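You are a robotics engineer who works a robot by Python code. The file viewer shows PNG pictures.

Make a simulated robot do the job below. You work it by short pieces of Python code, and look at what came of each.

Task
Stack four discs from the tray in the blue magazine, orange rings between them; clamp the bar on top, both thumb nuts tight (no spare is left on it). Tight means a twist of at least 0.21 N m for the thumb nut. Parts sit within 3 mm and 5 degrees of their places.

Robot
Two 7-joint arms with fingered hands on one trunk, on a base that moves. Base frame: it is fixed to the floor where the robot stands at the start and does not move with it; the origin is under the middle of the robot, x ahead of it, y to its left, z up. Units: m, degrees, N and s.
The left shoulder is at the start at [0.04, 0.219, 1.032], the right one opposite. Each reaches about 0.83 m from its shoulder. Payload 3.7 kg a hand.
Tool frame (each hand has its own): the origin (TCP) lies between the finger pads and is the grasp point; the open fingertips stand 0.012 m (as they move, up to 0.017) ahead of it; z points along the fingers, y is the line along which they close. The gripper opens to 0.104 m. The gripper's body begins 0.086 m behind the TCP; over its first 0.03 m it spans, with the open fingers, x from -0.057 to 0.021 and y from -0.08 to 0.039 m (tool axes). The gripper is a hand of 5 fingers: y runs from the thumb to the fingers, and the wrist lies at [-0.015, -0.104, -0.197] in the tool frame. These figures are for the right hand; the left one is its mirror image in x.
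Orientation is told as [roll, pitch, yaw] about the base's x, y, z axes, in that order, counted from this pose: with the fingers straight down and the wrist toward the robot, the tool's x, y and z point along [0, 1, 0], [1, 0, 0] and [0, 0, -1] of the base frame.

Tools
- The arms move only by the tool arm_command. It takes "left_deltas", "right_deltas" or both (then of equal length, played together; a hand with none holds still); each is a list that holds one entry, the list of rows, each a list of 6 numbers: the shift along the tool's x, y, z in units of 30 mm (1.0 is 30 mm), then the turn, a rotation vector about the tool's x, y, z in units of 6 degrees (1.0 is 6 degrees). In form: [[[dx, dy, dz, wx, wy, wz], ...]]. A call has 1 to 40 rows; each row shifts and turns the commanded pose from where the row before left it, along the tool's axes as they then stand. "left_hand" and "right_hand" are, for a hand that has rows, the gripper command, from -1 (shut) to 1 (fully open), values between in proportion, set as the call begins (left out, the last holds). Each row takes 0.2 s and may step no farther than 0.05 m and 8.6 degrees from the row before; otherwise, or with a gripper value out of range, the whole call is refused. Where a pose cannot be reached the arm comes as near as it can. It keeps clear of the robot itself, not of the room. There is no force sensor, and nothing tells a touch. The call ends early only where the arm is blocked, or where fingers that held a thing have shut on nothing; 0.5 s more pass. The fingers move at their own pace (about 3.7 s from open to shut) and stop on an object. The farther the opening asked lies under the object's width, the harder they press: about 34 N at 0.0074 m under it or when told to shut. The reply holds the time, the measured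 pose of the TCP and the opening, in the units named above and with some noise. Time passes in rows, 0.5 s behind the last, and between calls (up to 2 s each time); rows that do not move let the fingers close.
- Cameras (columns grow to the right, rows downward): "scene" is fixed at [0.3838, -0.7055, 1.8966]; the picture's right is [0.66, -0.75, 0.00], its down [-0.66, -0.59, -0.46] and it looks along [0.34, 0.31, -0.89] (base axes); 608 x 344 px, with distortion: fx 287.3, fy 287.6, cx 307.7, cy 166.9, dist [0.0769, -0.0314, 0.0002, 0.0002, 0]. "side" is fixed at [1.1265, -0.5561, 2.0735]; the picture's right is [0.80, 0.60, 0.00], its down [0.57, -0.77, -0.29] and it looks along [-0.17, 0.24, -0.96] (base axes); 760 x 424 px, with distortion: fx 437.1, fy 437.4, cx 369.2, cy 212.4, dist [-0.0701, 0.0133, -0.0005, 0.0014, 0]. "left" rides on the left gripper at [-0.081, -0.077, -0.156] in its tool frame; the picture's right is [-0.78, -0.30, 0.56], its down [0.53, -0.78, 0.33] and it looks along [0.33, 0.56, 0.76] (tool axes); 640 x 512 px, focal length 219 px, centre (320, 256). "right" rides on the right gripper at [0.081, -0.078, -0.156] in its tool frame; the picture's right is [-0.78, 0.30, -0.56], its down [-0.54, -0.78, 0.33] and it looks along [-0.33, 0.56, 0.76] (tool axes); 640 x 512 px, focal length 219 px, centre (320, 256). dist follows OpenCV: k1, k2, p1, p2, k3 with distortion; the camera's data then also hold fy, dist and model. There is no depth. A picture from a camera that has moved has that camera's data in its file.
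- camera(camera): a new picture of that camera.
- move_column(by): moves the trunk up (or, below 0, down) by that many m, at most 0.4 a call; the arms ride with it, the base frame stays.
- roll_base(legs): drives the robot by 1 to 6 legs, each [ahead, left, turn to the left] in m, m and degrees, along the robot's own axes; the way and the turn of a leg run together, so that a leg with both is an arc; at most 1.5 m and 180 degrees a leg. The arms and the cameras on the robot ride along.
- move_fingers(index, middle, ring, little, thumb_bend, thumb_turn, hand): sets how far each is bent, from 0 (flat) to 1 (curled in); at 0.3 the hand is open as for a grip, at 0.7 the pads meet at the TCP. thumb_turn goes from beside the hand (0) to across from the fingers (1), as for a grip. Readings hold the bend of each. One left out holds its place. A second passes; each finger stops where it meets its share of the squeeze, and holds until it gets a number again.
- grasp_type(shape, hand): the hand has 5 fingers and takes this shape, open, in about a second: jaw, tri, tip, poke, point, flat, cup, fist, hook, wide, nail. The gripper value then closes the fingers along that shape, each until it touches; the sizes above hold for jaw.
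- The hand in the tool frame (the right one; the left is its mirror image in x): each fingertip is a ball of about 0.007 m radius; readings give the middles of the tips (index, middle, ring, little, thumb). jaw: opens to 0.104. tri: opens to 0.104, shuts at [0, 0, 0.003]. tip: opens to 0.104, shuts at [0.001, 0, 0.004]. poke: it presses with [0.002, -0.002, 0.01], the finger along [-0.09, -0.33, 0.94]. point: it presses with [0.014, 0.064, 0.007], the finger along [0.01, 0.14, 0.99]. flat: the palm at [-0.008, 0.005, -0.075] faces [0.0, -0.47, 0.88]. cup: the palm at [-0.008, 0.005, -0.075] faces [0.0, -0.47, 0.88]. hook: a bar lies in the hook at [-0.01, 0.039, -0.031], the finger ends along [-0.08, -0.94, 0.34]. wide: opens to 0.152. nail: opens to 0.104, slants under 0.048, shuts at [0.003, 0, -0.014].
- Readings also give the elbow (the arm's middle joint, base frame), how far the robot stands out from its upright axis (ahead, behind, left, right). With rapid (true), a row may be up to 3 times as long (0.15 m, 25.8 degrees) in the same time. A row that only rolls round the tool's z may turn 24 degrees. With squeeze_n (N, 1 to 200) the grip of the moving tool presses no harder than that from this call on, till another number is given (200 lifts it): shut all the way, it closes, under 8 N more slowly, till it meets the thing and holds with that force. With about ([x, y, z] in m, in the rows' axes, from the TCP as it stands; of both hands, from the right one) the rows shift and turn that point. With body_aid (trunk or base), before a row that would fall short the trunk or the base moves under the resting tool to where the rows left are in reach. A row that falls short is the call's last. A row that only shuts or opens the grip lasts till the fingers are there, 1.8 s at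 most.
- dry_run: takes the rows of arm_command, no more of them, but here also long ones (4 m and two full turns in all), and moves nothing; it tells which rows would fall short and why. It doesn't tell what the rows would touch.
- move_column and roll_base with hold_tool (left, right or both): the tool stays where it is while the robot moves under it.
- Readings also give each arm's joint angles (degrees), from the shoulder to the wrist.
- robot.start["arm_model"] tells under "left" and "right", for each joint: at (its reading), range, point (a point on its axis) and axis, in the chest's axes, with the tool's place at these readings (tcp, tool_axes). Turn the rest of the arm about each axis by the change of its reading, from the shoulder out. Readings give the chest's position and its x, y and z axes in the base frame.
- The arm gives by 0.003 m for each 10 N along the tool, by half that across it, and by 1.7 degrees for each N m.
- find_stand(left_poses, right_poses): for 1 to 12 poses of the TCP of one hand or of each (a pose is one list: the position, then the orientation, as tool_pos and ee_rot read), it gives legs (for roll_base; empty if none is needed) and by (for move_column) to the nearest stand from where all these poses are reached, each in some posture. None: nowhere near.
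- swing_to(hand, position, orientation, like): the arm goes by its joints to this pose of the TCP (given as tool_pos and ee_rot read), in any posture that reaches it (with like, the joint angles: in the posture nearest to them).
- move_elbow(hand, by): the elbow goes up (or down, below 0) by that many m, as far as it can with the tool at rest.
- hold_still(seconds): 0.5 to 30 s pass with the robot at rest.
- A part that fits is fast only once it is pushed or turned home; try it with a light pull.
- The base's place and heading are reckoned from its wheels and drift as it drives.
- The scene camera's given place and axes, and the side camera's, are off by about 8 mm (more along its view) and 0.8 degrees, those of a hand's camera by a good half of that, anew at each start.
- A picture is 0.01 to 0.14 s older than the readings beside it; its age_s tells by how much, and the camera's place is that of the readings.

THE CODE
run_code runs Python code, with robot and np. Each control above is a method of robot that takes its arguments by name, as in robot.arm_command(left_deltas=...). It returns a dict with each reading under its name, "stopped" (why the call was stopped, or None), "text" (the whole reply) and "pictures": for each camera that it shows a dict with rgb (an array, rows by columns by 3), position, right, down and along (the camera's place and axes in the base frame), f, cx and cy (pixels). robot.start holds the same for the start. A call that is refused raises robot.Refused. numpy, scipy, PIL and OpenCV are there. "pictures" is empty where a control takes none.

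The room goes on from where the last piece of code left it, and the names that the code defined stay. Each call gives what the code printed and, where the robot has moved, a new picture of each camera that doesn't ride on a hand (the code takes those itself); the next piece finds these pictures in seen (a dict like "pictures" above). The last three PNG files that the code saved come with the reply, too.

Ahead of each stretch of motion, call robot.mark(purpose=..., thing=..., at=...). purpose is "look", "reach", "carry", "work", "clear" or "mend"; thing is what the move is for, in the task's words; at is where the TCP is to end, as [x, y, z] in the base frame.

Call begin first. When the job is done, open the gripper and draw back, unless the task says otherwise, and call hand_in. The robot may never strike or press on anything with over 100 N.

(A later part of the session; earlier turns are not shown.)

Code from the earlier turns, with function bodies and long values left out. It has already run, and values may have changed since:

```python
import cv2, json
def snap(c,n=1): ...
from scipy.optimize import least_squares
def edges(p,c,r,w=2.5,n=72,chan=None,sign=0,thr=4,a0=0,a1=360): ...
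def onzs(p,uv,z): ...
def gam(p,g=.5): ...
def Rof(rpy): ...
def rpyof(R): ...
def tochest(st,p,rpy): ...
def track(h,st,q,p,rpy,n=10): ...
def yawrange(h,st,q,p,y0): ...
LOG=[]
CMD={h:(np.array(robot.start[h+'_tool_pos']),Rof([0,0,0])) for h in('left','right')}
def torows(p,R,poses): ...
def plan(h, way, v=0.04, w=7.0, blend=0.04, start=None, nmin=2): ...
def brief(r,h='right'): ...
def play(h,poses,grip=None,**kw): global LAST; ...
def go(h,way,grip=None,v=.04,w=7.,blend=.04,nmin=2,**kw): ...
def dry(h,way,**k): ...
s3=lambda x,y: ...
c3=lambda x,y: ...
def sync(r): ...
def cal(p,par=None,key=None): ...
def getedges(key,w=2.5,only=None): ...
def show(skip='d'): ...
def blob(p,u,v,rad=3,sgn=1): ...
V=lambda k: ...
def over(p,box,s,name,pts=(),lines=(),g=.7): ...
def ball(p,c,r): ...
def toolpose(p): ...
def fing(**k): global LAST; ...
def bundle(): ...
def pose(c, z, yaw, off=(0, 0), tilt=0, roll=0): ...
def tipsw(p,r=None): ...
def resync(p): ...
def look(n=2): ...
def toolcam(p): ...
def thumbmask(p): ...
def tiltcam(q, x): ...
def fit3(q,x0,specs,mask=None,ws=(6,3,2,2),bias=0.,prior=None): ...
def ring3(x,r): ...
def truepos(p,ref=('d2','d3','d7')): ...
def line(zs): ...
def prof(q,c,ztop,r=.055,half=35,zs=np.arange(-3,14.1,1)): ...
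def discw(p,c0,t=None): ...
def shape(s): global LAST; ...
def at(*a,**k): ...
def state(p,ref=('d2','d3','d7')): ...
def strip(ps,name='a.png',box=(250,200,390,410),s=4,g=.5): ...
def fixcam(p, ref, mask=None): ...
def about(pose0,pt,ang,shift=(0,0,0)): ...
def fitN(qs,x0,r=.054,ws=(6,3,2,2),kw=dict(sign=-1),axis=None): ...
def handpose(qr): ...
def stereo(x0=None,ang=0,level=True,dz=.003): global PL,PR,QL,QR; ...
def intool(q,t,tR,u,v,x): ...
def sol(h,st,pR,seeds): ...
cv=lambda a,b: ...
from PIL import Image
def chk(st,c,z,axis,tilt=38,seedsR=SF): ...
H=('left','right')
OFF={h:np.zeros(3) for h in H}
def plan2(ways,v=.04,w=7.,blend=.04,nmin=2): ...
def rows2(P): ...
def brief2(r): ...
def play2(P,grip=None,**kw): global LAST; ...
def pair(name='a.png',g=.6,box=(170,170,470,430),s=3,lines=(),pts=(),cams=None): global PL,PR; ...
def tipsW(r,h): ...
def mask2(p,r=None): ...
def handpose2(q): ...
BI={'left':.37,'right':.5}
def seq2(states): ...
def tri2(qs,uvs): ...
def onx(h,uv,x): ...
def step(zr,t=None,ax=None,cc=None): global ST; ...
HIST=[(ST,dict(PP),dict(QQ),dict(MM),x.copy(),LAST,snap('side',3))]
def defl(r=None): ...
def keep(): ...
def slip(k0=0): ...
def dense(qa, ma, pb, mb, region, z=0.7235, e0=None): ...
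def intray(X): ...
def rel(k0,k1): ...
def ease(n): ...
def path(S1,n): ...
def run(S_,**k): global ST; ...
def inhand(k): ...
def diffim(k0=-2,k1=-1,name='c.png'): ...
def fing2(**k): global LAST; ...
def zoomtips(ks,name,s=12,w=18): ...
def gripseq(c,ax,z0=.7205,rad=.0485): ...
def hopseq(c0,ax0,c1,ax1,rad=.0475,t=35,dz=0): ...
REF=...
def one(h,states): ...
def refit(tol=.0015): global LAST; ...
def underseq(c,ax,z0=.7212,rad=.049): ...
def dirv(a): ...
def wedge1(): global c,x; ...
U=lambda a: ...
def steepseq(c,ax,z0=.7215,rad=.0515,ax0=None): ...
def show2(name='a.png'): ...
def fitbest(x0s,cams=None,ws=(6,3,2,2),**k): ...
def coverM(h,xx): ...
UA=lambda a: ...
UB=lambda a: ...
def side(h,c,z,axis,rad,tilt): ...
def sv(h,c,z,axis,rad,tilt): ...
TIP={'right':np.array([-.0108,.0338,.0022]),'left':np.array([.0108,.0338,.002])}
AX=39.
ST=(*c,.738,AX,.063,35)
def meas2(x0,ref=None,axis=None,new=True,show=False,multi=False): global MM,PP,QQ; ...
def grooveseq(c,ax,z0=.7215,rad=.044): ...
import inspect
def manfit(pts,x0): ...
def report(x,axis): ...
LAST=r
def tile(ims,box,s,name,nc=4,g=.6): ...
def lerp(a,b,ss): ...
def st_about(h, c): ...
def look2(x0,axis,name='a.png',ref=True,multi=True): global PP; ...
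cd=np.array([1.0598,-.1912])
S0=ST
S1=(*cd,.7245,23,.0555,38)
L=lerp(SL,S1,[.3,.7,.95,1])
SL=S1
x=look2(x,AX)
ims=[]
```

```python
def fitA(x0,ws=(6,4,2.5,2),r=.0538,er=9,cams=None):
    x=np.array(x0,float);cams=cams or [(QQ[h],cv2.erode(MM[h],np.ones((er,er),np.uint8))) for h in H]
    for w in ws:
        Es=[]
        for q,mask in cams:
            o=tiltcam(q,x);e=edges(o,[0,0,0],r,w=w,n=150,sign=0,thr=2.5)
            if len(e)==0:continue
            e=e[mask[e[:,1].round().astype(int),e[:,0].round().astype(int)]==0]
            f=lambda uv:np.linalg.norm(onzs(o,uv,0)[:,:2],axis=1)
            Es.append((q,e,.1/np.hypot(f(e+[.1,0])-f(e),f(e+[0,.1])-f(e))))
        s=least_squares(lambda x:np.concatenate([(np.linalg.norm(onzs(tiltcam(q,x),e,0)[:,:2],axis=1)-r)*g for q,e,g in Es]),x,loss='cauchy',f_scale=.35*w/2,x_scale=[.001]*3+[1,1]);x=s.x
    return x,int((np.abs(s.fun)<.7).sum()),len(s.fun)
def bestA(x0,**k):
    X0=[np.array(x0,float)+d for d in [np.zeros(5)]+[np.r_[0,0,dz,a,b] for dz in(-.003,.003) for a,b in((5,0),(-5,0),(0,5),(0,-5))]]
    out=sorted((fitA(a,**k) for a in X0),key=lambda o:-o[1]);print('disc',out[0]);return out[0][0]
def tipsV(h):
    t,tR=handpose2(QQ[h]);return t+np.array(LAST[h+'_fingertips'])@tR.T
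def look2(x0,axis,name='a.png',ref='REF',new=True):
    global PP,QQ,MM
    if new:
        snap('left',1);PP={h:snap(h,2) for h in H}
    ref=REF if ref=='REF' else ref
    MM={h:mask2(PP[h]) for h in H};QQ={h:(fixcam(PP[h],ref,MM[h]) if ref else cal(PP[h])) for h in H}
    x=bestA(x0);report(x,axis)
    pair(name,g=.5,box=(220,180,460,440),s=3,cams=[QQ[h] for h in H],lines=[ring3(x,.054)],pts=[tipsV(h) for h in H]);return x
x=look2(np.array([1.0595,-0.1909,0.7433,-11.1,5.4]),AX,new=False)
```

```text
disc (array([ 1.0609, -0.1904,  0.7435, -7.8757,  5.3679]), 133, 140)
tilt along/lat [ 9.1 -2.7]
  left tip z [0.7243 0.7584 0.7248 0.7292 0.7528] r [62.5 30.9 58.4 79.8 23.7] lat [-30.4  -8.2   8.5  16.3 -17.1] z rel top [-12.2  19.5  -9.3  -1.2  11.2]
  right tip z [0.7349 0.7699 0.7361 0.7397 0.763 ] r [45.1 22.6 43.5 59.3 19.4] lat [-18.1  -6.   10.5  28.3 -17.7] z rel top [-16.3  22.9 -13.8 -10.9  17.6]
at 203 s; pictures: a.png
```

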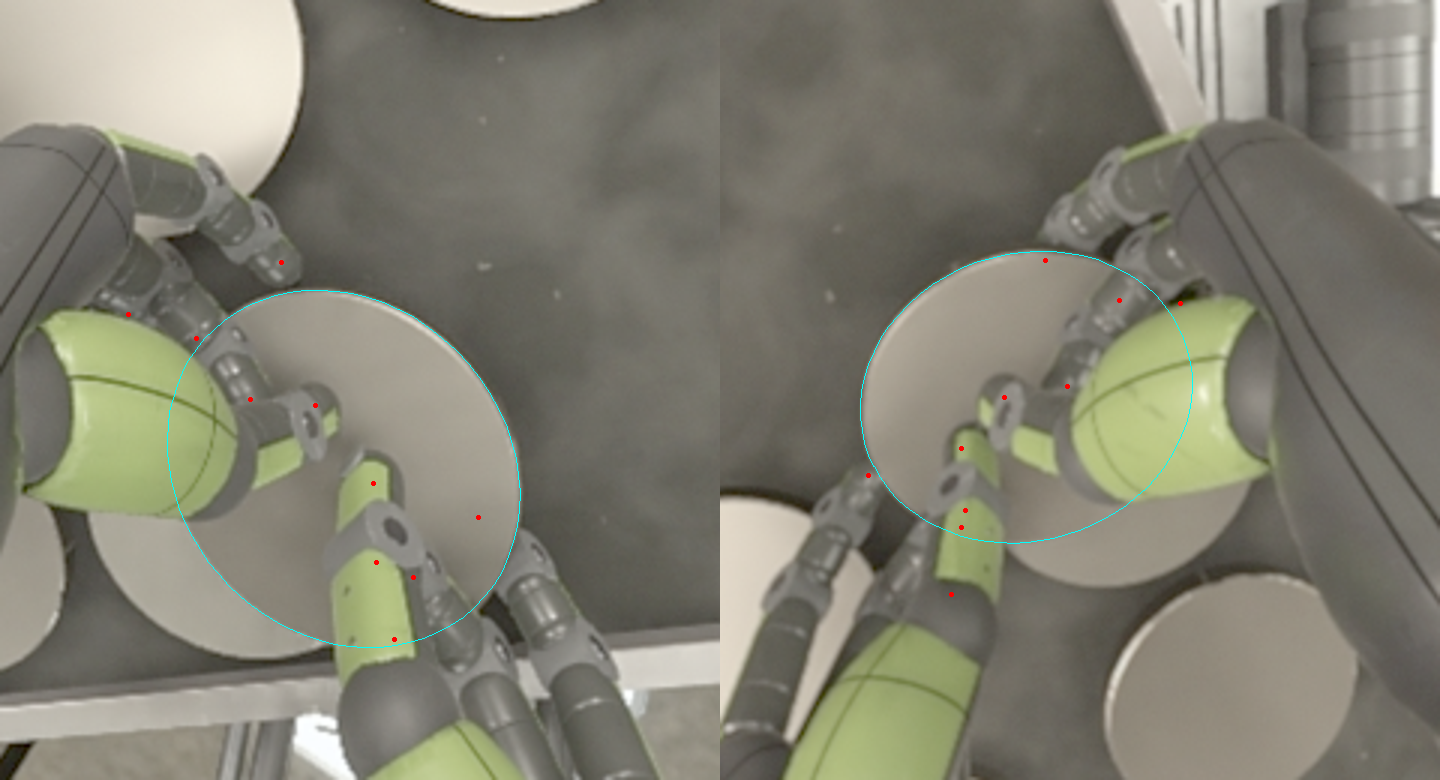

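```python
def mid(S):return np.r_[np.array(S[:2])+S[4]*dirv(S[3]),S[2],S[3],0,S[5]]
a=mid(SL);b=np.array([1.1035,-.1726,.7222,18,0,38])
L=[tuple(np.r_[np.array(s)[:2],z,np.array(s)[3:]]) for s,z in zip(lerp(a,b,[.0,.25,.6,.9,1]),[.7228,.7222,.7222,.7224,.7226])]
robot.mark(purpose='mend',thing='disc',at=list(sv('left',b[:2],*b[2:])[:3]))
r=play2({'left':one('left',L),'right':[CMD['right']]*5});defl();SL=L[-1]
x=look2(x,AX);print(LAST['left_fingertips'],LAST['right_fingertips'])
```

```text
t 204.8 stop None chest z 1.1414 base [0.6041, -0.1508, -14.6]
  left [ 1.0865 -0.1852  0.7456] [-6.8, 37.8, 18.3] err [2.7 6.4 1.6] q [  70.   30.  -94.   83. -105.   70.  -88.] tips [-0.0059  0.0347  0.0034] [ 0.0103 -0.0056 -0.0093] w [ 1.1129 -0.1831  0.7222  1.0834 -0.1743  0.7554]
  right [ 1.0597 -0.2125  0.7584] [7.4, 37.7, -140.9] err [-0.8 -2.1 -1.2] q [  73.    5. -100.   84. -112.   80.   35.] tips [0.0075 0.0352 0.0035] [-0.0105 -0.0058 -0.0136] w [ 1.0443 -0.2352  0.7349  1.0498 -0.2048  0.7715]
  give left [ 4.2  0.1 -0.5] [ 0.41 -0.45  0.18] bend [0.49, 0.77, 0.5]
  give right [-2.4 -1.  -1.9] [-0.28  0.2  -0.32] bend [0.47, 0.78, 0.48]
disc (array([ 1.0619, -0.1893,  0.744 , -6.5102,  4.503 ]), 116, 119)
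tilt along/lat [ 7.6 -2.2]
  left tip z [0.7231 0.7563 0.7213 0.7277 0.752 ] r [53.4 23.7 54.3 74.4 14.2] lat [-28.8  -4.6   8.5  15.9 -11.9] z rel top [-16.2  15.3 -15.4  -6.2   8.6]
  right tip z [0.7349 0.7714 0.7339 0.7369 0.763 ] r [47.2 23.  43.9 62.1 18.5] lat [-23.2  -4.5   9.2  29.8 -16.9] z rel top [-15.6  24.4 -15.6 -13.3  17.5]
[[-0.0059, 0.0347, 0.0034], [0.0103, -0.0056, -0.0093], [0.0322, 0.0317, 0.0035], [0.0447, 0.0405, -0.0129], [-0.0011, -0.0129, 0.0032]] [[0.0075, 0.0352, 0.0035], [-0.0105, -0.0058, -0.0136], [-0.0245, 0.0372, -0.0011], [-0.0439, 0.0443, -0.0129], [0.0001, -0.0118, 0.0031]]
at 205 s; pictures: scene, side, a.png
```

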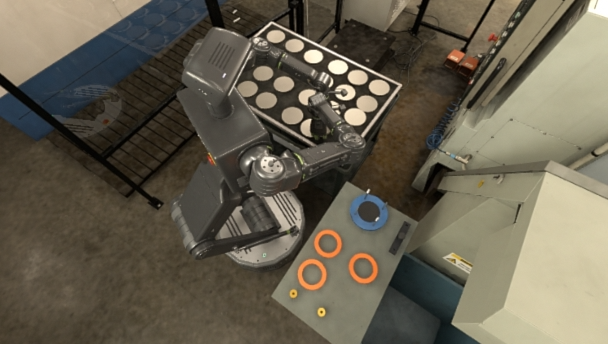

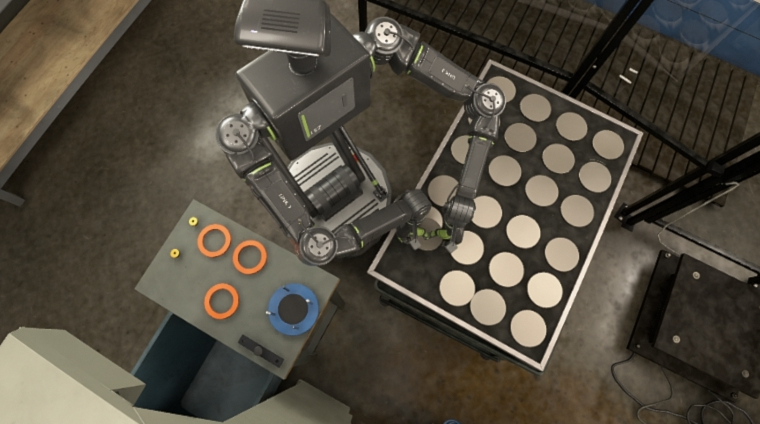

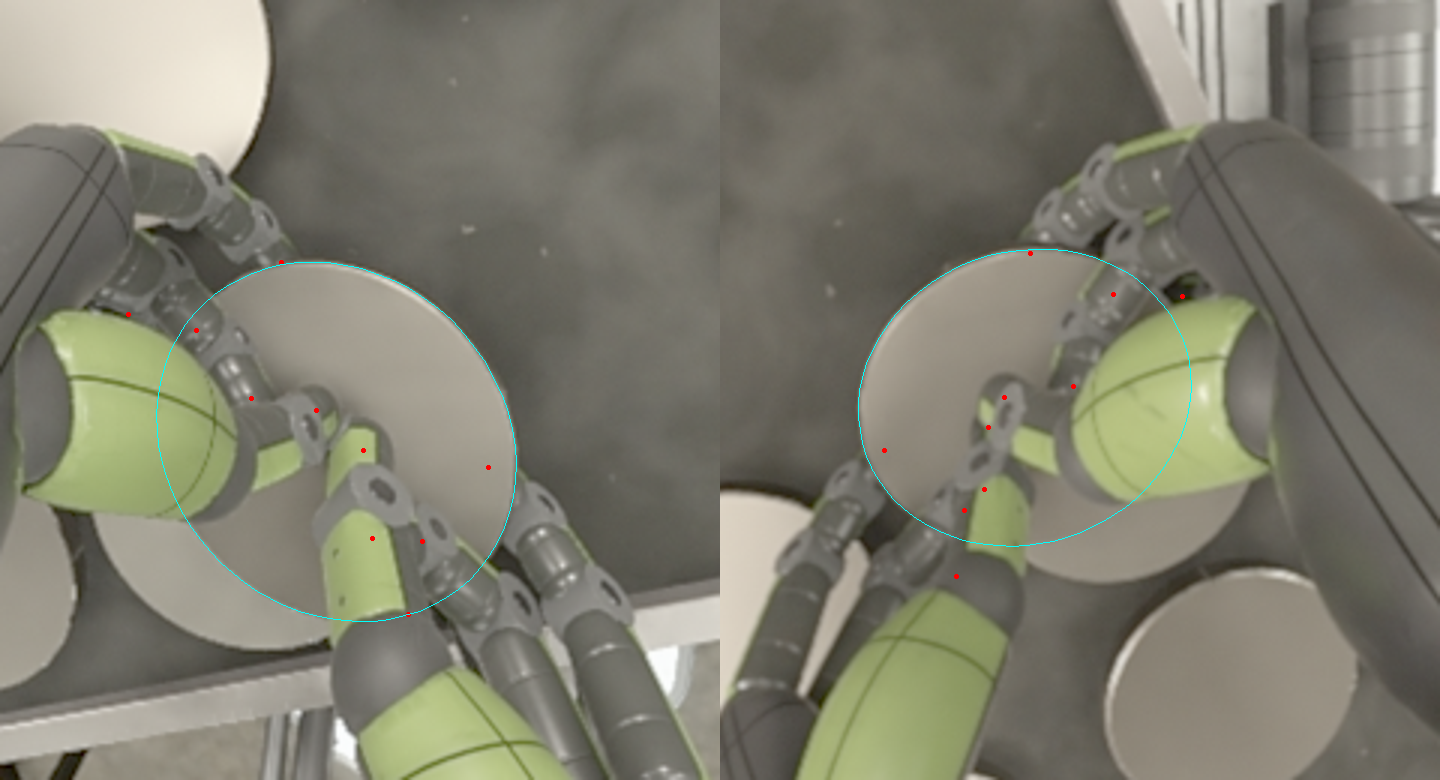

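```python
cd=x[:2].copy();m=cd+.0435*dirv(39)-.008*dirv(129)
b=np.array([*m,.736,31,0,38]);print(SL,b)
L=[tuple(np.r_[np.array(s)[:2],z,np.array(s)[3:]]) for s,z in zip(lerp(SL,b,[.04,.17,.38,.62,.83,.96,1]),[.724,.7268,.730,.7328,.7347,.7357,.736])]
robot.mark(purpose='carry',thing='disc',at=list(sv('left',b[:2],*b[2:])[:3]))
r=play2({'left':one('left',L),'right':[CMD['right']]*7});defl();SL=L[-1]
x=look2(x*[1,1,1,0,0]+[0,0,.007,0,0],AX);print(LAST['left_fingertips'],LAST['right_fingertips'])
```

```text
(np.float64(1.1035), np.float64(-0.1726), np.float64(0.7226), np.float64(18.0), np.float64(0.0), np.float64(38.0)) [ 1.1007 -0.1681  0.736  31.      0.     38.    ]
t 206.7 stop None chest z 1.1425 base [0.6041, -0.1509, -14.6]
  left [ 1.0886 -0.1858  0.7562] [-7.2, 37.7, 30.8] err [ 3.   5.4 -1.2] q [  72.   32.  -94.   87. -106.   70.  -72.] tips [-0.0067  0.0315  0.0042] [ 0.0099 -0.0078 -0.0112] w [ 1.1119 -0.1802  0.7343  1.0827 -0.1762  0.7688]
  right [ 1.0596 -0.2121  0.7586] [7.4, 37.8, -140.9] err [-0.9 -1.7 -1. ] q [  73.    5. -100.   85. -112.   80.   35.] tips [0.0031 0.034  0.0042] [-0.0104 -0.0081 -0.0092] w [ 1.0428 -0.2304  0.7348  1.0536 -0.2021  0.7697]
  give left [ 4.7  0.6 -2.6] [ 0.18 -0.6  -0.12] bend [0.51, 0.78, 0.49]
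  give right [-2.7 -0.4 -0.7] [-0.33  0.03 -0.32] bend [0.49, 0.77, 0.51]
disc (array([ 1.0619, -0.1828,  0.7483,  3.5159,  7.8359]), 67, 85)
tilt along/lat [3.9 7.7]
  left tip z [0.7348 0.7693 0.7301 0.7378 0.762 ] r [51.6 19.1 44.7 63.  18.4] lat [-32.2  -6.4   4.5  17.4 -17.5] z rel top [ -6.6  23.3 -16.1  -8.9  16.5]
  right tip z [0.7348 0.7696 0.7376 0.7387 0.7639] r [50.3 20.  43.3 59.5 22.3] lat [-26.3  -6.4   3.4  21.7 -20.1] z rel top [-13.1  21.1 -14.3 -16.4  17.8]
[[-0.0067, 0.0315, 0.0042], [0.0099, -0.0078, -0.0112], [0.0314, 0.033, 0.0044], [0.0437, 0.0399, -0.0123], [-0.0003, -0.0122, 0.0028]] [[0.0031, 0.034, 0.0042], [-0.0104, -0.0081, -0.0092], [-0.0259, 0.0324, -0.002], [-0.043, 0.0414, -0.0128], [0.0013, -0.0117, 0.0025]]
at 209 s; pictures: scene, side, a.png
```

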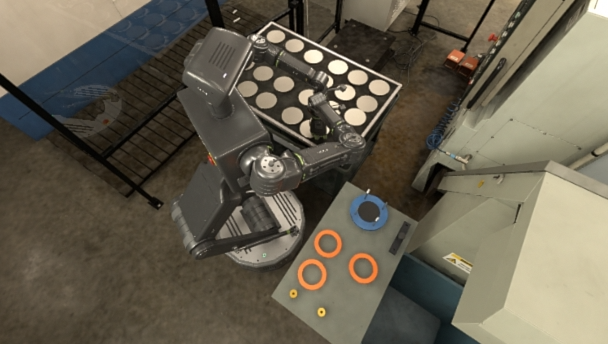

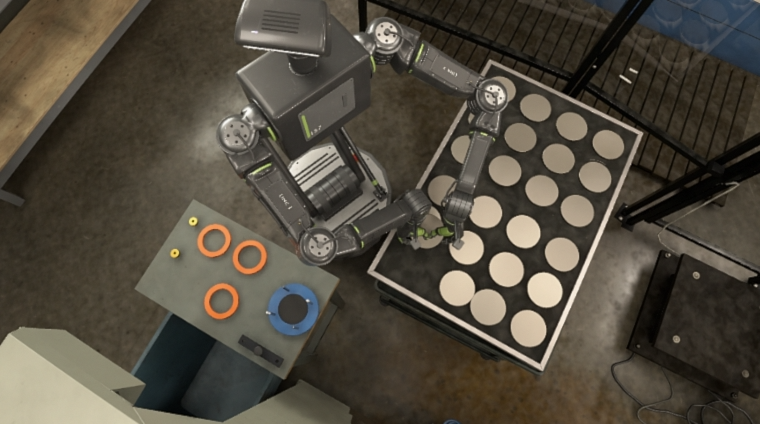

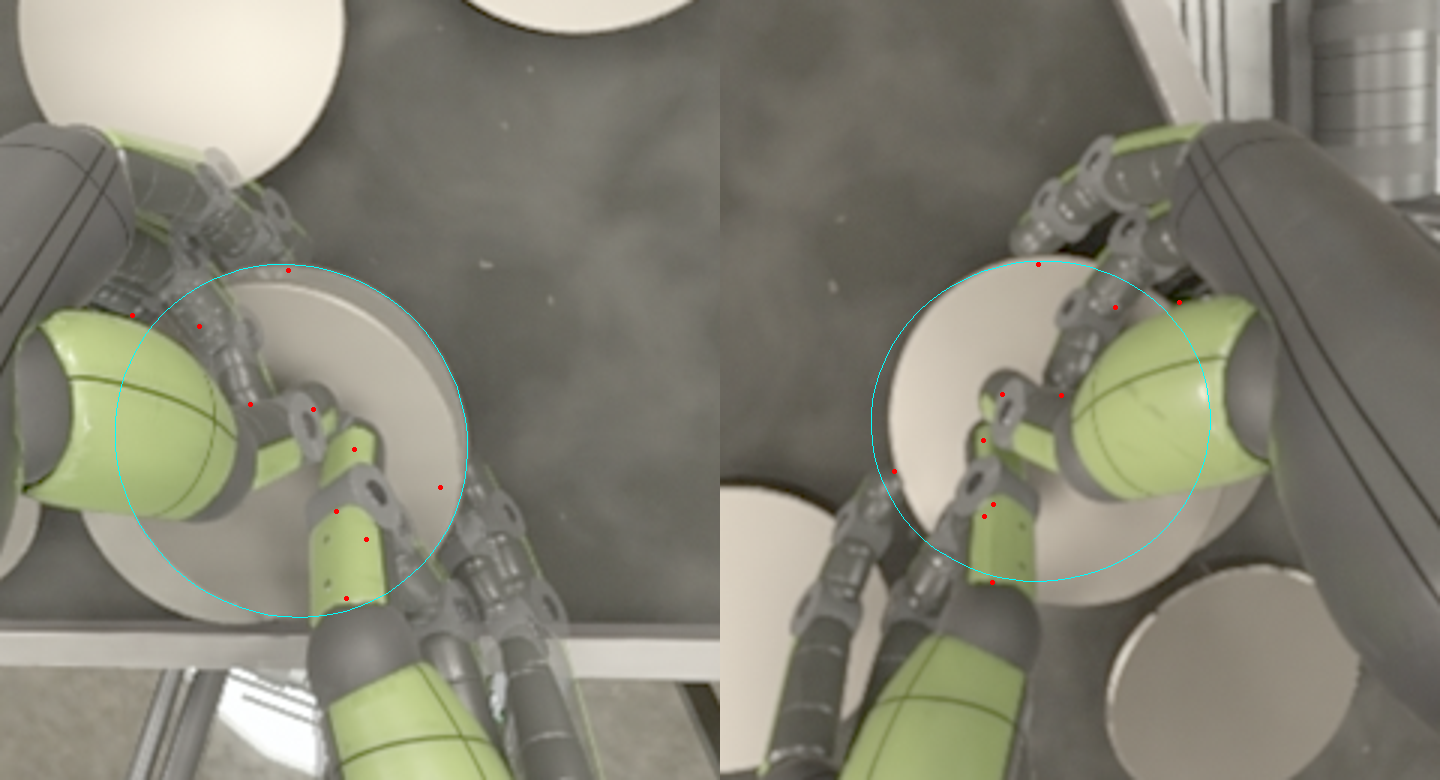

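```python
r=robot.hold_still(seconds=.5);LAST=r;LOG.append(r);defl();print(LAST['left_fingertips'],LAST['right_fingertips'])
for i in range(4):snap('left',1)
x=look2(np.array([1.052,-.168,.737,0,0]),AX)
```

```text
give left [ 3.9  0.6 -1.6] [ 0.03 -0.56  0.  ] bend [0.5, 0.77, 0.49]
  give right [-2.9 -1.4 -1. ] [-0.43  0.28 -0.45] bend [0.47, 0.77, 0.54]
[[-0.0089, 0.0312, 0.0058], [0.0098, -0.0057, -0.0092], [0.0332, 0.0326, 0.0034], [0.0454, 0.0393, -0.0122], [-0.0003, -0.0122, 0.0028]] [[0.0042, 0.0351, 0.0045], [-0.01, -0.007, -0.0089], [-0.0257, 0.0305, -0.0022], [-0.043, 0.0414, -0.0128], [0.0008, -0.0136, 0.003]]
disc (array([ 1.054 , -0.1749,  0.7378,  5.067 , 15.3211]), 83, 101)
tilt along/lat [ 8.7 13.6]
  left tip z [0.7353 0.7678 0.7321 0.7391 0.7633] r [57.7 20.4 44.7 60.1 24.4] lat [-43.4 -13.5  -3.5  10.  -24.2] z rel top [14.  36.9  2.   8.2 32.9]
  right tip z [0.7339 0.7685 0.7388 0.7387 0.7642] r [58.6 27.2 43.6 57.3 28.9] lat [-37.7 -13.7  -6.9  10.9 -26.4] z rel top [ -1.9  31.6  -4.  -10.4  32.2]
at 209 s; pictures: scene, side, a.png
```

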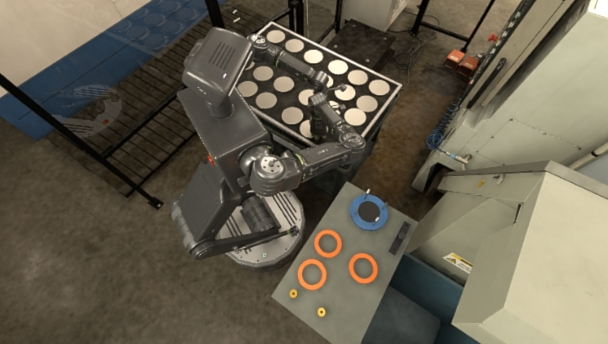

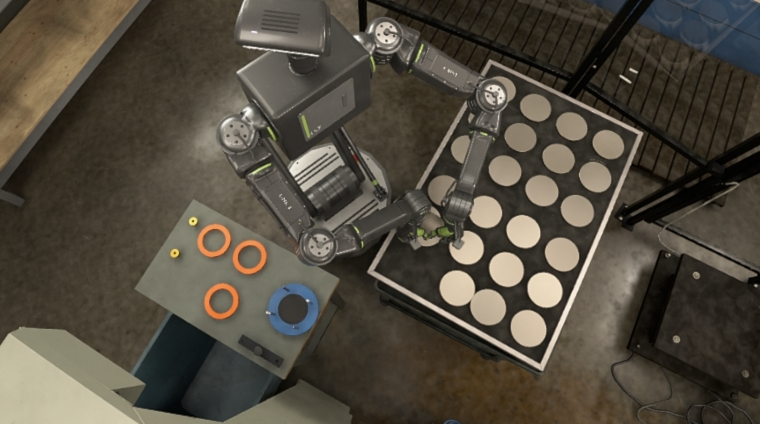

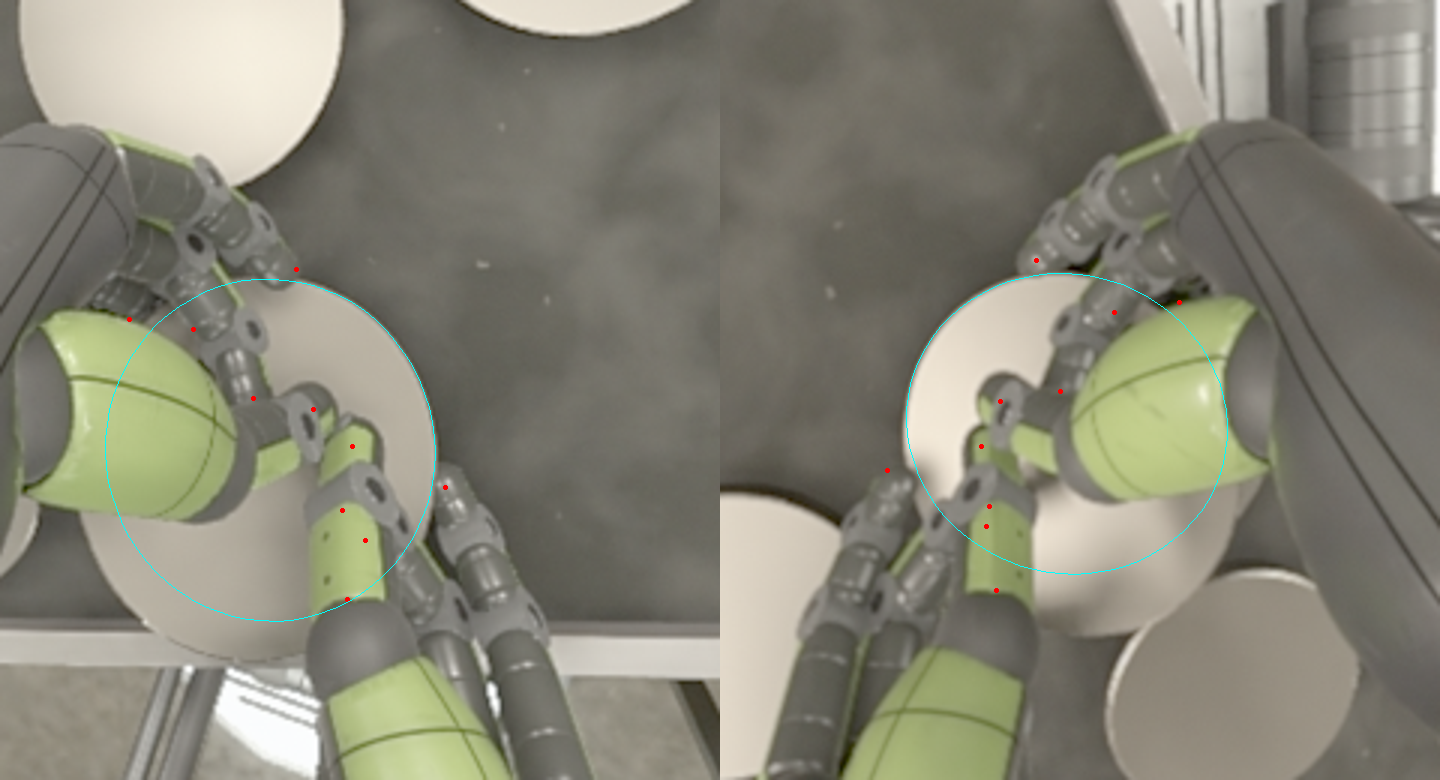

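```python
pl=np.array([(200,297),(240,281),(320,287),(380,325),(420,385),(436,450),(432,520),(415,570),(300,658),(240,660),(180,645),(130,610),(95,560),(80,520)])/3+[220,180]-.5
pr=(np.array([(1060,273),(990,288),(935,335),(905,410),(910,480),(1050,630),(1100,637),(1160,615),(1210,570),(1238,510)])-[720,0])/3+[220,180]-.5
x=manfit({'left':pl,'right':pr},np.array([1.05,-.17,.75,10,10]));print(x)
x=look2(x,AX,new=False);R_=ring3(x,.054);print(R_[R_[:,2].argmin()],R_[R_[:,2].argmax()])
```

```text
[-1.5 -0.   0.6  0.2 -0.4 -0.5  0.3  1.2 -0.2 -1.3 -0.9 -0.4  0.   0.6  0.   0.1  0.1  0.2 -0.7  0.1  1.   0.   0.2  0.7]
[ 1.0591 -0.1798  0.755  23.5308 23.9779]
disc (array([ 1.0606, -0.1801,  0.7552, 25.3627, 26.7113]), 109, 136)
tilt along/lat [ 4.8 36.5]
  left tip z [0.7353 0.7678 0.7321 0.7391 0.7633] r [55.1 17.5 45.1 60.  14.1] lat [-40.3  -2.7  -8.5   5.6 -13.5] z rel top [  8.8  19.4 -18.1 -18.4  20.6]
  right tip z [0.7339 0.7685 0.7388 0.7387 0.7642] r [59.  22.  44.6 56.9 18.3] lat [-37.1  -3.   -9.5   5.  -15.1] z rel top [ -3.6  16.7 -17.6 -29.8  21.5]
[ 1.0909 -0.211   0.7228] [ 1.0302 -0.1494  0.7875]
at 209 s; pictures: a.png
```

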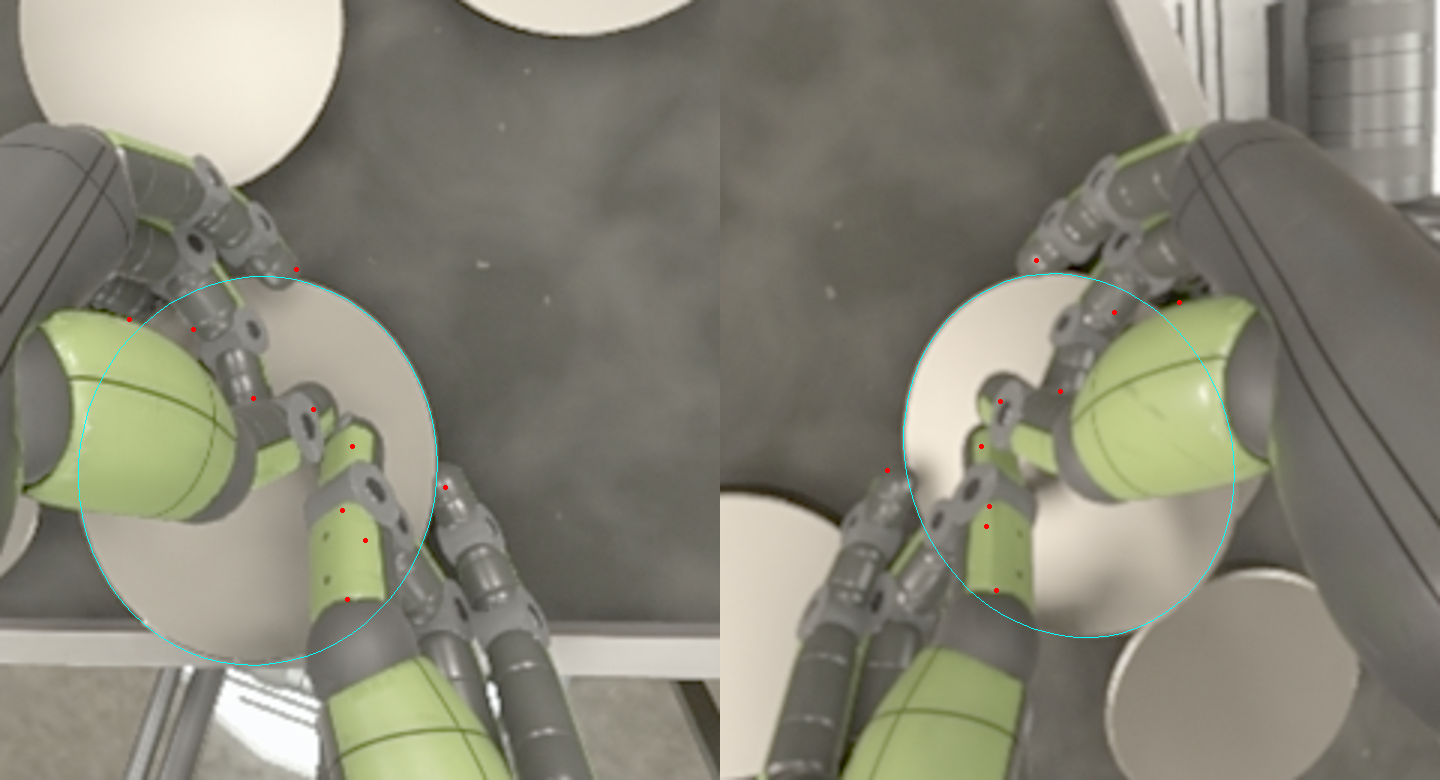

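```python
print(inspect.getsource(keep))
for i,e in enumerate(HIST):
    try:
        print(i,type(e),len(e),[type(a) for a in e] if not isinstance(e,dict) else e.keys())
    except Exception as ex:print(ex)
    if i>1:break
for r in LOG:
    if 'right_shape' in r and r['time']>85:
        s=f"{r['time']:.1f} "
        for h in H:
            p=np.array(r[h+'_tool_pos']);R=Rof(r[h+'_ee_rot']);T=np.array(r[h+'_fingertips'])
            s+=f"| {np.round(p+R@T[:2].mean(0),4)} {np.round(r[h+'_ee_rot']).astype(int)} y{np.round(T[:,1]*1e3).astype(int)} "
        print(s)
```

```text
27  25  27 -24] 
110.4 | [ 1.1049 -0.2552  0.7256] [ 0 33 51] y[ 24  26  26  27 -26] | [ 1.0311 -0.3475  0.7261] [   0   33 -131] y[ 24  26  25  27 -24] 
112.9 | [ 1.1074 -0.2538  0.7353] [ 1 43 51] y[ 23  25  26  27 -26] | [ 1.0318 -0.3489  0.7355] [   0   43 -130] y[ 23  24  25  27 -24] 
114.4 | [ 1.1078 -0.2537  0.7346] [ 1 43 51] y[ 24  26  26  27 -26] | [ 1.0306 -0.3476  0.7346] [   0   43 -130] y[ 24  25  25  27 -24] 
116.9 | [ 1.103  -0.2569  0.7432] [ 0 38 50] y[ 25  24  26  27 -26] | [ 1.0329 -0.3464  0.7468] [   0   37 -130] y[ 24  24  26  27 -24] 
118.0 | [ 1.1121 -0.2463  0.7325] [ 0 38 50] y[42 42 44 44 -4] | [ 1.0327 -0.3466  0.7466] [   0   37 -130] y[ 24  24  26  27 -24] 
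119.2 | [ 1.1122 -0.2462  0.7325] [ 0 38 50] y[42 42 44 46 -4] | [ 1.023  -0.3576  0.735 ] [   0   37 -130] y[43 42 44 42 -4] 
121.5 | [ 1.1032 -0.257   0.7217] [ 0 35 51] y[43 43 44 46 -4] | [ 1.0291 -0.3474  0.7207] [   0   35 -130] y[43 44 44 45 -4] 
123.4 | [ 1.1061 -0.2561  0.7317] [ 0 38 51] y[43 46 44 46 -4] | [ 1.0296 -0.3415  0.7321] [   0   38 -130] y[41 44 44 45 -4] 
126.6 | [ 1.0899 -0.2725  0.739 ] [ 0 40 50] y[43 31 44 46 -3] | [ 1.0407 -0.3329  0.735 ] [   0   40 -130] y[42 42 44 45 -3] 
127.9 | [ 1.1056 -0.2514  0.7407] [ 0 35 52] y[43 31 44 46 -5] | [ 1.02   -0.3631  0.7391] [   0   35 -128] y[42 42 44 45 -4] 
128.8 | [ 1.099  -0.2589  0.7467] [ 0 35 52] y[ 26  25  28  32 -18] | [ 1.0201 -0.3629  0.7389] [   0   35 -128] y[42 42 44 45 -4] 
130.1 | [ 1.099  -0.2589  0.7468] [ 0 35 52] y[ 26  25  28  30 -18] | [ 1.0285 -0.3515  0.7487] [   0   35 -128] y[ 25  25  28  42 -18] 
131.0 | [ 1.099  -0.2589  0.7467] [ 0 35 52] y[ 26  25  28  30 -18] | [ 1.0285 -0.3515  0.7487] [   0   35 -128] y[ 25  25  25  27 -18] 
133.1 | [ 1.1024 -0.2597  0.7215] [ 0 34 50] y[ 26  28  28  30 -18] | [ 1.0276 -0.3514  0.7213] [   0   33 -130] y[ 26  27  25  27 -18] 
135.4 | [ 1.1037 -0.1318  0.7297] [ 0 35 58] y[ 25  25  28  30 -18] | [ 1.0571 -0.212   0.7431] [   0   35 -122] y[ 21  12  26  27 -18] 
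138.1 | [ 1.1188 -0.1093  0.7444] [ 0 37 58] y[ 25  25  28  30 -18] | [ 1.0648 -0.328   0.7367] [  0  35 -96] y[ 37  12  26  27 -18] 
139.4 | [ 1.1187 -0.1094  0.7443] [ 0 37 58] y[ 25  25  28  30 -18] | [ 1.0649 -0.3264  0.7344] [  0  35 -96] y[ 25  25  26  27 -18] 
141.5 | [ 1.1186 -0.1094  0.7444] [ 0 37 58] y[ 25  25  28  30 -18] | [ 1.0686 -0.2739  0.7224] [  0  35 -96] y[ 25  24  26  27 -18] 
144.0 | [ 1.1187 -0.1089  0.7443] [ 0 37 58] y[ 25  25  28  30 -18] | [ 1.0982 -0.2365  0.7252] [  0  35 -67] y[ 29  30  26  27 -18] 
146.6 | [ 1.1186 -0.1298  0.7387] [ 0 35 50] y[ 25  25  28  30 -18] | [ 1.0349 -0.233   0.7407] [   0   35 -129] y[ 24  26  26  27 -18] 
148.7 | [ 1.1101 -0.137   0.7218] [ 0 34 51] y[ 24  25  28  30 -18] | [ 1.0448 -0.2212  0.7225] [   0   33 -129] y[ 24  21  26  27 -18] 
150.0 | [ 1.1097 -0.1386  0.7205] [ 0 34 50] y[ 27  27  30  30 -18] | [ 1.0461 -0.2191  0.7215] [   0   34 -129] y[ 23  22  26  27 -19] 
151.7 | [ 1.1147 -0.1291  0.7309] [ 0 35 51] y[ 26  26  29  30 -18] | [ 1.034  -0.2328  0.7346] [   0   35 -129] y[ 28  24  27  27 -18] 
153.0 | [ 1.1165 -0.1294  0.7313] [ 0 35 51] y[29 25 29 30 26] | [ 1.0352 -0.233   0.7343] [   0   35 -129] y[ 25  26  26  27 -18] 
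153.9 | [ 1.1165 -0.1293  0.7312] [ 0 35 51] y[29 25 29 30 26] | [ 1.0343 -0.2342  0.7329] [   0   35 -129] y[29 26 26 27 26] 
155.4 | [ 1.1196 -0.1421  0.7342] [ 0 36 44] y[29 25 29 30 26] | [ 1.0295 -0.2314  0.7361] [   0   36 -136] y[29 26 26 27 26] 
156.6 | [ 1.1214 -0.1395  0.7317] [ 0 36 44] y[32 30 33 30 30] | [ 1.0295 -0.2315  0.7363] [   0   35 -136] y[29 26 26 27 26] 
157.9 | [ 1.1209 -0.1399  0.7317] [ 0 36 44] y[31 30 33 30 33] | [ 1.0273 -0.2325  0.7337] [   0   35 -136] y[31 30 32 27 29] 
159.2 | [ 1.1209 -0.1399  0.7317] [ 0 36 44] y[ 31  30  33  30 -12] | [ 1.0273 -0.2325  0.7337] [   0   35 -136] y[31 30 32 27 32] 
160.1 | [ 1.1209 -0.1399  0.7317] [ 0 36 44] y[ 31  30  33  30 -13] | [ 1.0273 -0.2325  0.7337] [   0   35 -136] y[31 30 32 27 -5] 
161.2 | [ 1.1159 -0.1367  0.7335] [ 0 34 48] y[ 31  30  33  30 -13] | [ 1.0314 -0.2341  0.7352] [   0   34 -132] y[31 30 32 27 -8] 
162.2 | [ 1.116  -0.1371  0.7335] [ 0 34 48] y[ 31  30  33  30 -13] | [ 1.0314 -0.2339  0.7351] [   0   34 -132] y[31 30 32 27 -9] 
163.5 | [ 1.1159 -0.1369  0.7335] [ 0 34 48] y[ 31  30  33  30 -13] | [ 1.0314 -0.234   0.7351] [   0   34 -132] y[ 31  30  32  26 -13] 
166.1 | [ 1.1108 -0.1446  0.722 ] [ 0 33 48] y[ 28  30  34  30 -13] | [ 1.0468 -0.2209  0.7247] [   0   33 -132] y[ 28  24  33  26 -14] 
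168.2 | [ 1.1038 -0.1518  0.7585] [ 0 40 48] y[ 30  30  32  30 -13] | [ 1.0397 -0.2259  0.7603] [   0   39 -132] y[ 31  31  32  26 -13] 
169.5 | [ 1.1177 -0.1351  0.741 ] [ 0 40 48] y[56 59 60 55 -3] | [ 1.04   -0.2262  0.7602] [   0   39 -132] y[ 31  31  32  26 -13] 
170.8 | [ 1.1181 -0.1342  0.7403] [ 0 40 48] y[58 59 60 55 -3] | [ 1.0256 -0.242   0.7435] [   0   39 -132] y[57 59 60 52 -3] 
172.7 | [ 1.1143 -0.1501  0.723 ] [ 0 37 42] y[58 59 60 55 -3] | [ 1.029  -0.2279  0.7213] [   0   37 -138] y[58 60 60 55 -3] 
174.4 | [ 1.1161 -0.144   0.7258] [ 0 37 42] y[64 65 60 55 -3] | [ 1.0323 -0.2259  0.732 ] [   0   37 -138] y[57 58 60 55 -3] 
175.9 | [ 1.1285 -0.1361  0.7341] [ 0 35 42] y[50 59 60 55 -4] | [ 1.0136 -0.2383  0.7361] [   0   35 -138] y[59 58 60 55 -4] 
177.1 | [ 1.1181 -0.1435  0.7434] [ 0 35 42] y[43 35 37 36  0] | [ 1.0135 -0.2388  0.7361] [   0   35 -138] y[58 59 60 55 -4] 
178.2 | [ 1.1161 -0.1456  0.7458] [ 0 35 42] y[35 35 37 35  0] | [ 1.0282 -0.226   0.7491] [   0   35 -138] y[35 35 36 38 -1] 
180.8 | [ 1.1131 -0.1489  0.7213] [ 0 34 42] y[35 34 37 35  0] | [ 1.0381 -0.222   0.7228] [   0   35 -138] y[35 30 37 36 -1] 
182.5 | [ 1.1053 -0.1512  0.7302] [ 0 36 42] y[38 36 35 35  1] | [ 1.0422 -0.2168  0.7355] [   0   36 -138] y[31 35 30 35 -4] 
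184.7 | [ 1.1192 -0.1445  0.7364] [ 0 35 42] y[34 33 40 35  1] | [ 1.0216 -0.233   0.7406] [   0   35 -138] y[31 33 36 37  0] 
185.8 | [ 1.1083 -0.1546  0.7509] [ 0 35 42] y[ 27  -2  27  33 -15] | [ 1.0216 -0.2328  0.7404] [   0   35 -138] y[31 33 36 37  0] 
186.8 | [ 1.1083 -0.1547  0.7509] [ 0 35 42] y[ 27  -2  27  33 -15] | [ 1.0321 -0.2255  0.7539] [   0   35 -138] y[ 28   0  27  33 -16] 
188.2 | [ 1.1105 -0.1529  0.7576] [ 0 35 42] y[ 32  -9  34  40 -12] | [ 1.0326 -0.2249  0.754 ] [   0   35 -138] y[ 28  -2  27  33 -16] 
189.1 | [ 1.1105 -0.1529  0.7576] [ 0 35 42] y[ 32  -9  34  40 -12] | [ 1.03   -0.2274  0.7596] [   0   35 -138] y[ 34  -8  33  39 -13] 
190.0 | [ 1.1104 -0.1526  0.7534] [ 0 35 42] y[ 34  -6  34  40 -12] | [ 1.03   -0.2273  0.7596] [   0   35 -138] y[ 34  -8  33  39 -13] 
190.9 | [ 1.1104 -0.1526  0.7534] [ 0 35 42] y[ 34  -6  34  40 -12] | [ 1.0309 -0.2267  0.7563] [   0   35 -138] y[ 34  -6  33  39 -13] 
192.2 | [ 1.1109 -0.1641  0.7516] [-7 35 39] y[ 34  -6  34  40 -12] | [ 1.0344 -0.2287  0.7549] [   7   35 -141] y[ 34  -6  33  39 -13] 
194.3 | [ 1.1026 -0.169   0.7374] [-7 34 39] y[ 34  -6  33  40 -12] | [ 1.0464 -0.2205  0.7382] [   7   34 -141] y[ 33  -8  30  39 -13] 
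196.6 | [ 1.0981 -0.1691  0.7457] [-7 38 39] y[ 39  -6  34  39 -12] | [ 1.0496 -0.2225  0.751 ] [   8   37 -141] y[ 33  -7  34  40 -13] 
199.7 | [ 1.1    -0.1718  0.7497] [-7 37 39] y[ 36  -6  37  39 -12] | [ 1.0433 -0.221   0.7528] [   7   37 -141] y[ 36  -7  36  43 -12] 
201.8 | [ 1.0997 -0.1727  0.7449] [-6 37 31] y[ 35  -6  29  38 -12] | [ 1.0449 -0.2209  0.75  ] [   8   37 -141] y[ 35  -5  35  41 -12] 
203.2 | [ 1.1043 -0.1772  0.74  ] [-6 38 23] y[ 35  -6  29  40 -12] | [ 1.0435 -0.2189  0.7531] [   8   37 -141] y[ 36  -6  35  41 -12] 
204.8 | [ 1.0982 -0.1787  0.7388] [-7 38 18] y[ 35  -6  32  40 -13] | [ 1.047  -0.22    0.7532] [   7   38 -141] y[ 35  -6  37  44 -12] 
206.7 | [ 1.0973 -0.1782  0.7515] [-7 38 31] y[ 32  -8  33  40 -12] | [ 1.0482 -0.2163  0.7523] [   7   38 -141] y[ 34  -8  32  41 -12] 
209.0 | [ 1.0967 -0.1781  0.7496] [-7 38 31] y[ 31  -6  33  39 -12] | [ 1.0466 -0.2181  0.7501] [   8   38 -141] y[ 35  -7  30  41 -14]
at 209 s; pictures: none, as the robot has not moved
```

```python
for i,e in enumerate(HIST):
    try:
        r=[a for a in e if isinstance(a,dict) and 'time' in a][0];print(i,r['time'],r['right_shape'],np.round(np.array(r['right_fingertips'])[:,1]*1e3))
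    except Exception as ex:print(i,ex)
for uv in[(329,246),(344.7,233.3)]:print(onx('right',uv,.012))
```

```text
0 106.8 jaw [ 26.  28.  25.  27. -24.]
1 108.3 jaw [ 26.  28.  25.  27. -24.]
2 109.3 jaw [ 24.  27.  25.  27. -24.]
3 110.4 jaw [ 24.  26.  25.  27. -24.]
4 112.9 jaw [ 23.  24.  25.  27. -24.]
5 114.4 jaw [ 24.  25.  25.  27. -24.]
6 121.5 fingers [43. 44. 44. 45. -4.]
7 123.4 fingers [41. 44. 44. 45. -4.]
8 126.6 fingers [42. 42. 44. 45. -3.]
9 133.1 fingers [ 26.  27.  25.  27. -18.]
10 135.4 fingers [ 21.  12.  26.  27. -18.]
11 148.7 fingers [ 24.  21.  26.  27. -18.]
12 150.0 fingers [ 23.  22.  26.  27. -19.]
13 166.1 fingers [ 28.  24.  33.  26. -14.]
14 172.7 fingers [58. 60. 60. 55. -3.]
15 174.4 fingers [57. 58. 60. 55. -3.]
16 180.8 fingers [35. 30. 37. 36. -1.]
17 182.5 fingers [31. 35. 30. 35. -4.]
18 194.3 fingers [ 33.  -8.  30.  39. -13.]
19 196.6 fingers [ 33.  -7.  34.  40. -13.]
[ 0.012   0.0513 -0.0048]
[ 0.012   0.0557 -0.0271]
at 209 s; pictures: none, as the robot has not moved
```

```python
def U2(uv):return np.array([(uv[0]%720)/3+220-.5,uv[1]/3+180-.5])
def joint(Q,h,a,b):
    X,e=tri2([Q['left'],Q['right']],[U2(a),U2(b)]);t,R=handpose2(Q[h]);return np.round((X-t)@R*1e3,1),e
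print(joint(QQ,'right',(490,535),(1047,198)),joint(QQ,'right',(535,617),(1094,160)))
print('thumb',joint(QQ,'right',(376,490),(1008,405)))
pair('a.png',g=.5,box=(220,180,460,440),s=3,cams=[HIST[5][2][h] for h in H])
```

```text
(array([11.4, 48.3, -8.4]), [array([ 2.6, -1.6]), array([2.4, 1.8])]) (array([ 14.1,  50.1, -32.8]), [array([ 1.5, -1. ]), array([1.4, 1. ])])
thumb (array([  8.1, -20.2, -14.6]), [array([-0.4,  0.3]), array([-0.4, -0.3])])
at 209 s; pictures: a.png
```

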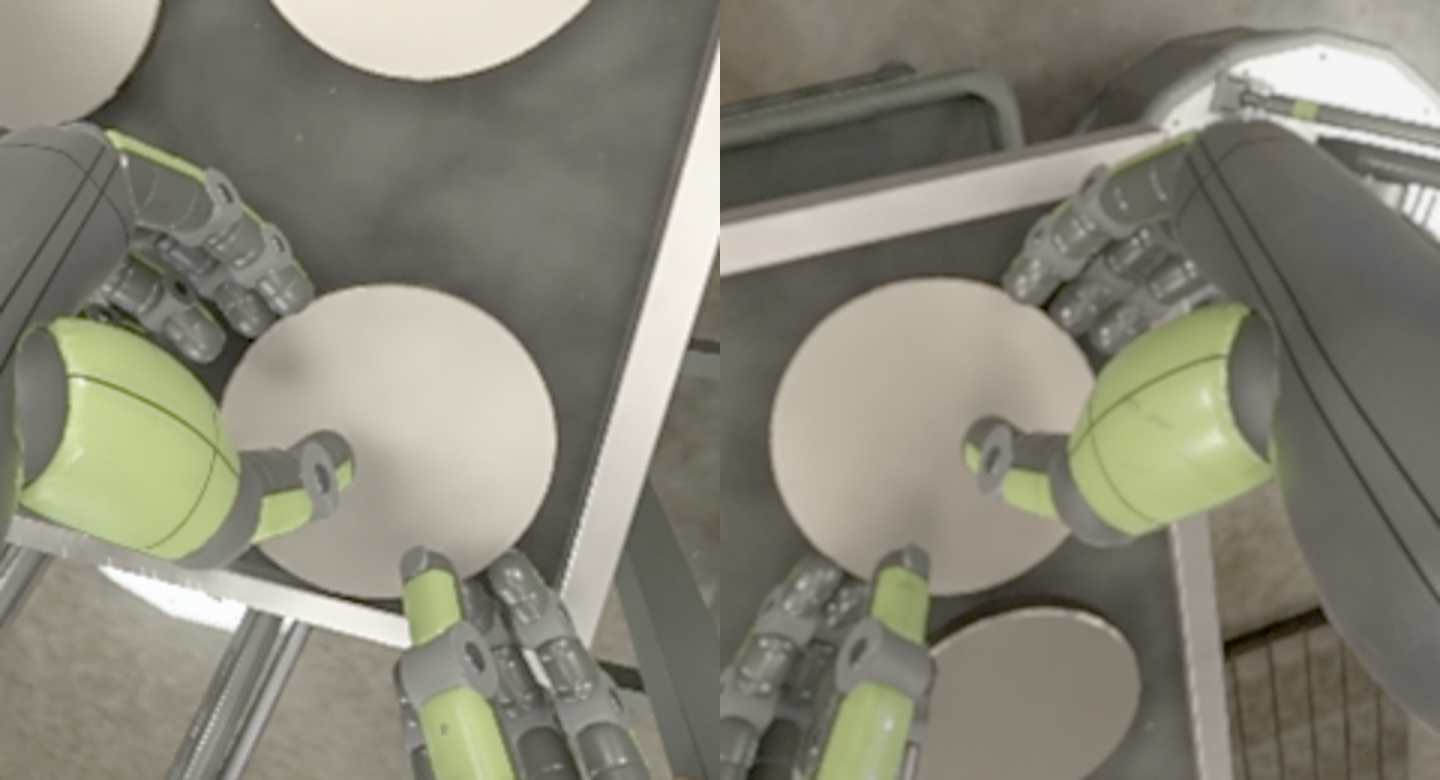

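```python
Q5=HIST[5][2]
for a,b in[((510,572),(1025,283)),((540,612),(1045,245)),((580,690),(1097,207))]:print(joint(Q5,'right',a,b))
for a,b in[((292,293),(822,575)),((265,258),(793,610)),((215,212),(748,683))]:print(joint(Q5,'left',a,b))
x=look2(x,AX)
over(QQ['left'],(320,320,420,440),8,'b.png',(),(),.5);over(QQ['right'],(300,210,400,330),8,'c.png',(),(),.5)
Image.fromarray(np.hstack([np.array(Image.open(n)) for n in('b.png','c.png')])).save('b.png');import os;os.remove('c.png')
```

```text
(array([ 6. , 25.1,  4.1]), [array([-0.3,  0.2]), array([-0.3, -0.2])])
(array([ 8.8, 32.8, -8.2]), [array([ 0.5, -0.4]), array([0.5, 0.4])])
(array([  8.7,  38.3, -30.3]), [array([ 0.1, -0. ]), array([0.1, 0.1])])
(array([-4.4, 23.2,  3.3]), [array([-1.1,  0.8]), array([-1. , -0.8])])
(array([-5.9, 31.7, -8. ]), [array([-0.8,  0.6]), array([-0.6, -0.5])])
(array([ -7.7,  38.7, -29.8]), [array([-0.4,  0.3]), array([-0.3, -0.3])])
disc (array([ 1.0605, -0.1801,  0.7551, 25.3904, 26.4736]), 109, 137)
tilt along/lat [ 4.6 36.4]
  left tip z [0.7353 0.7677 0.7321 0.7391 0.7633] r [55.2 17.6 45.1 60.  14.2] lat [-40.3  -2.8  -8.5   5.6 -13.6] z rel top [  8.6  19.4 -18.2 -18.6  20.6]
  right tip z [0.7339 0.7685 0.7388 0.7387 0.7642] r [59.  21.9 44.6 57.  18.3] lat [-37.   -3.1  -9.5   5.1 -15.2] z rel top [ -3.4  16.9 -17.4 -29.5  21.6]
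at 209 s; pictures: a.png, b.png
```

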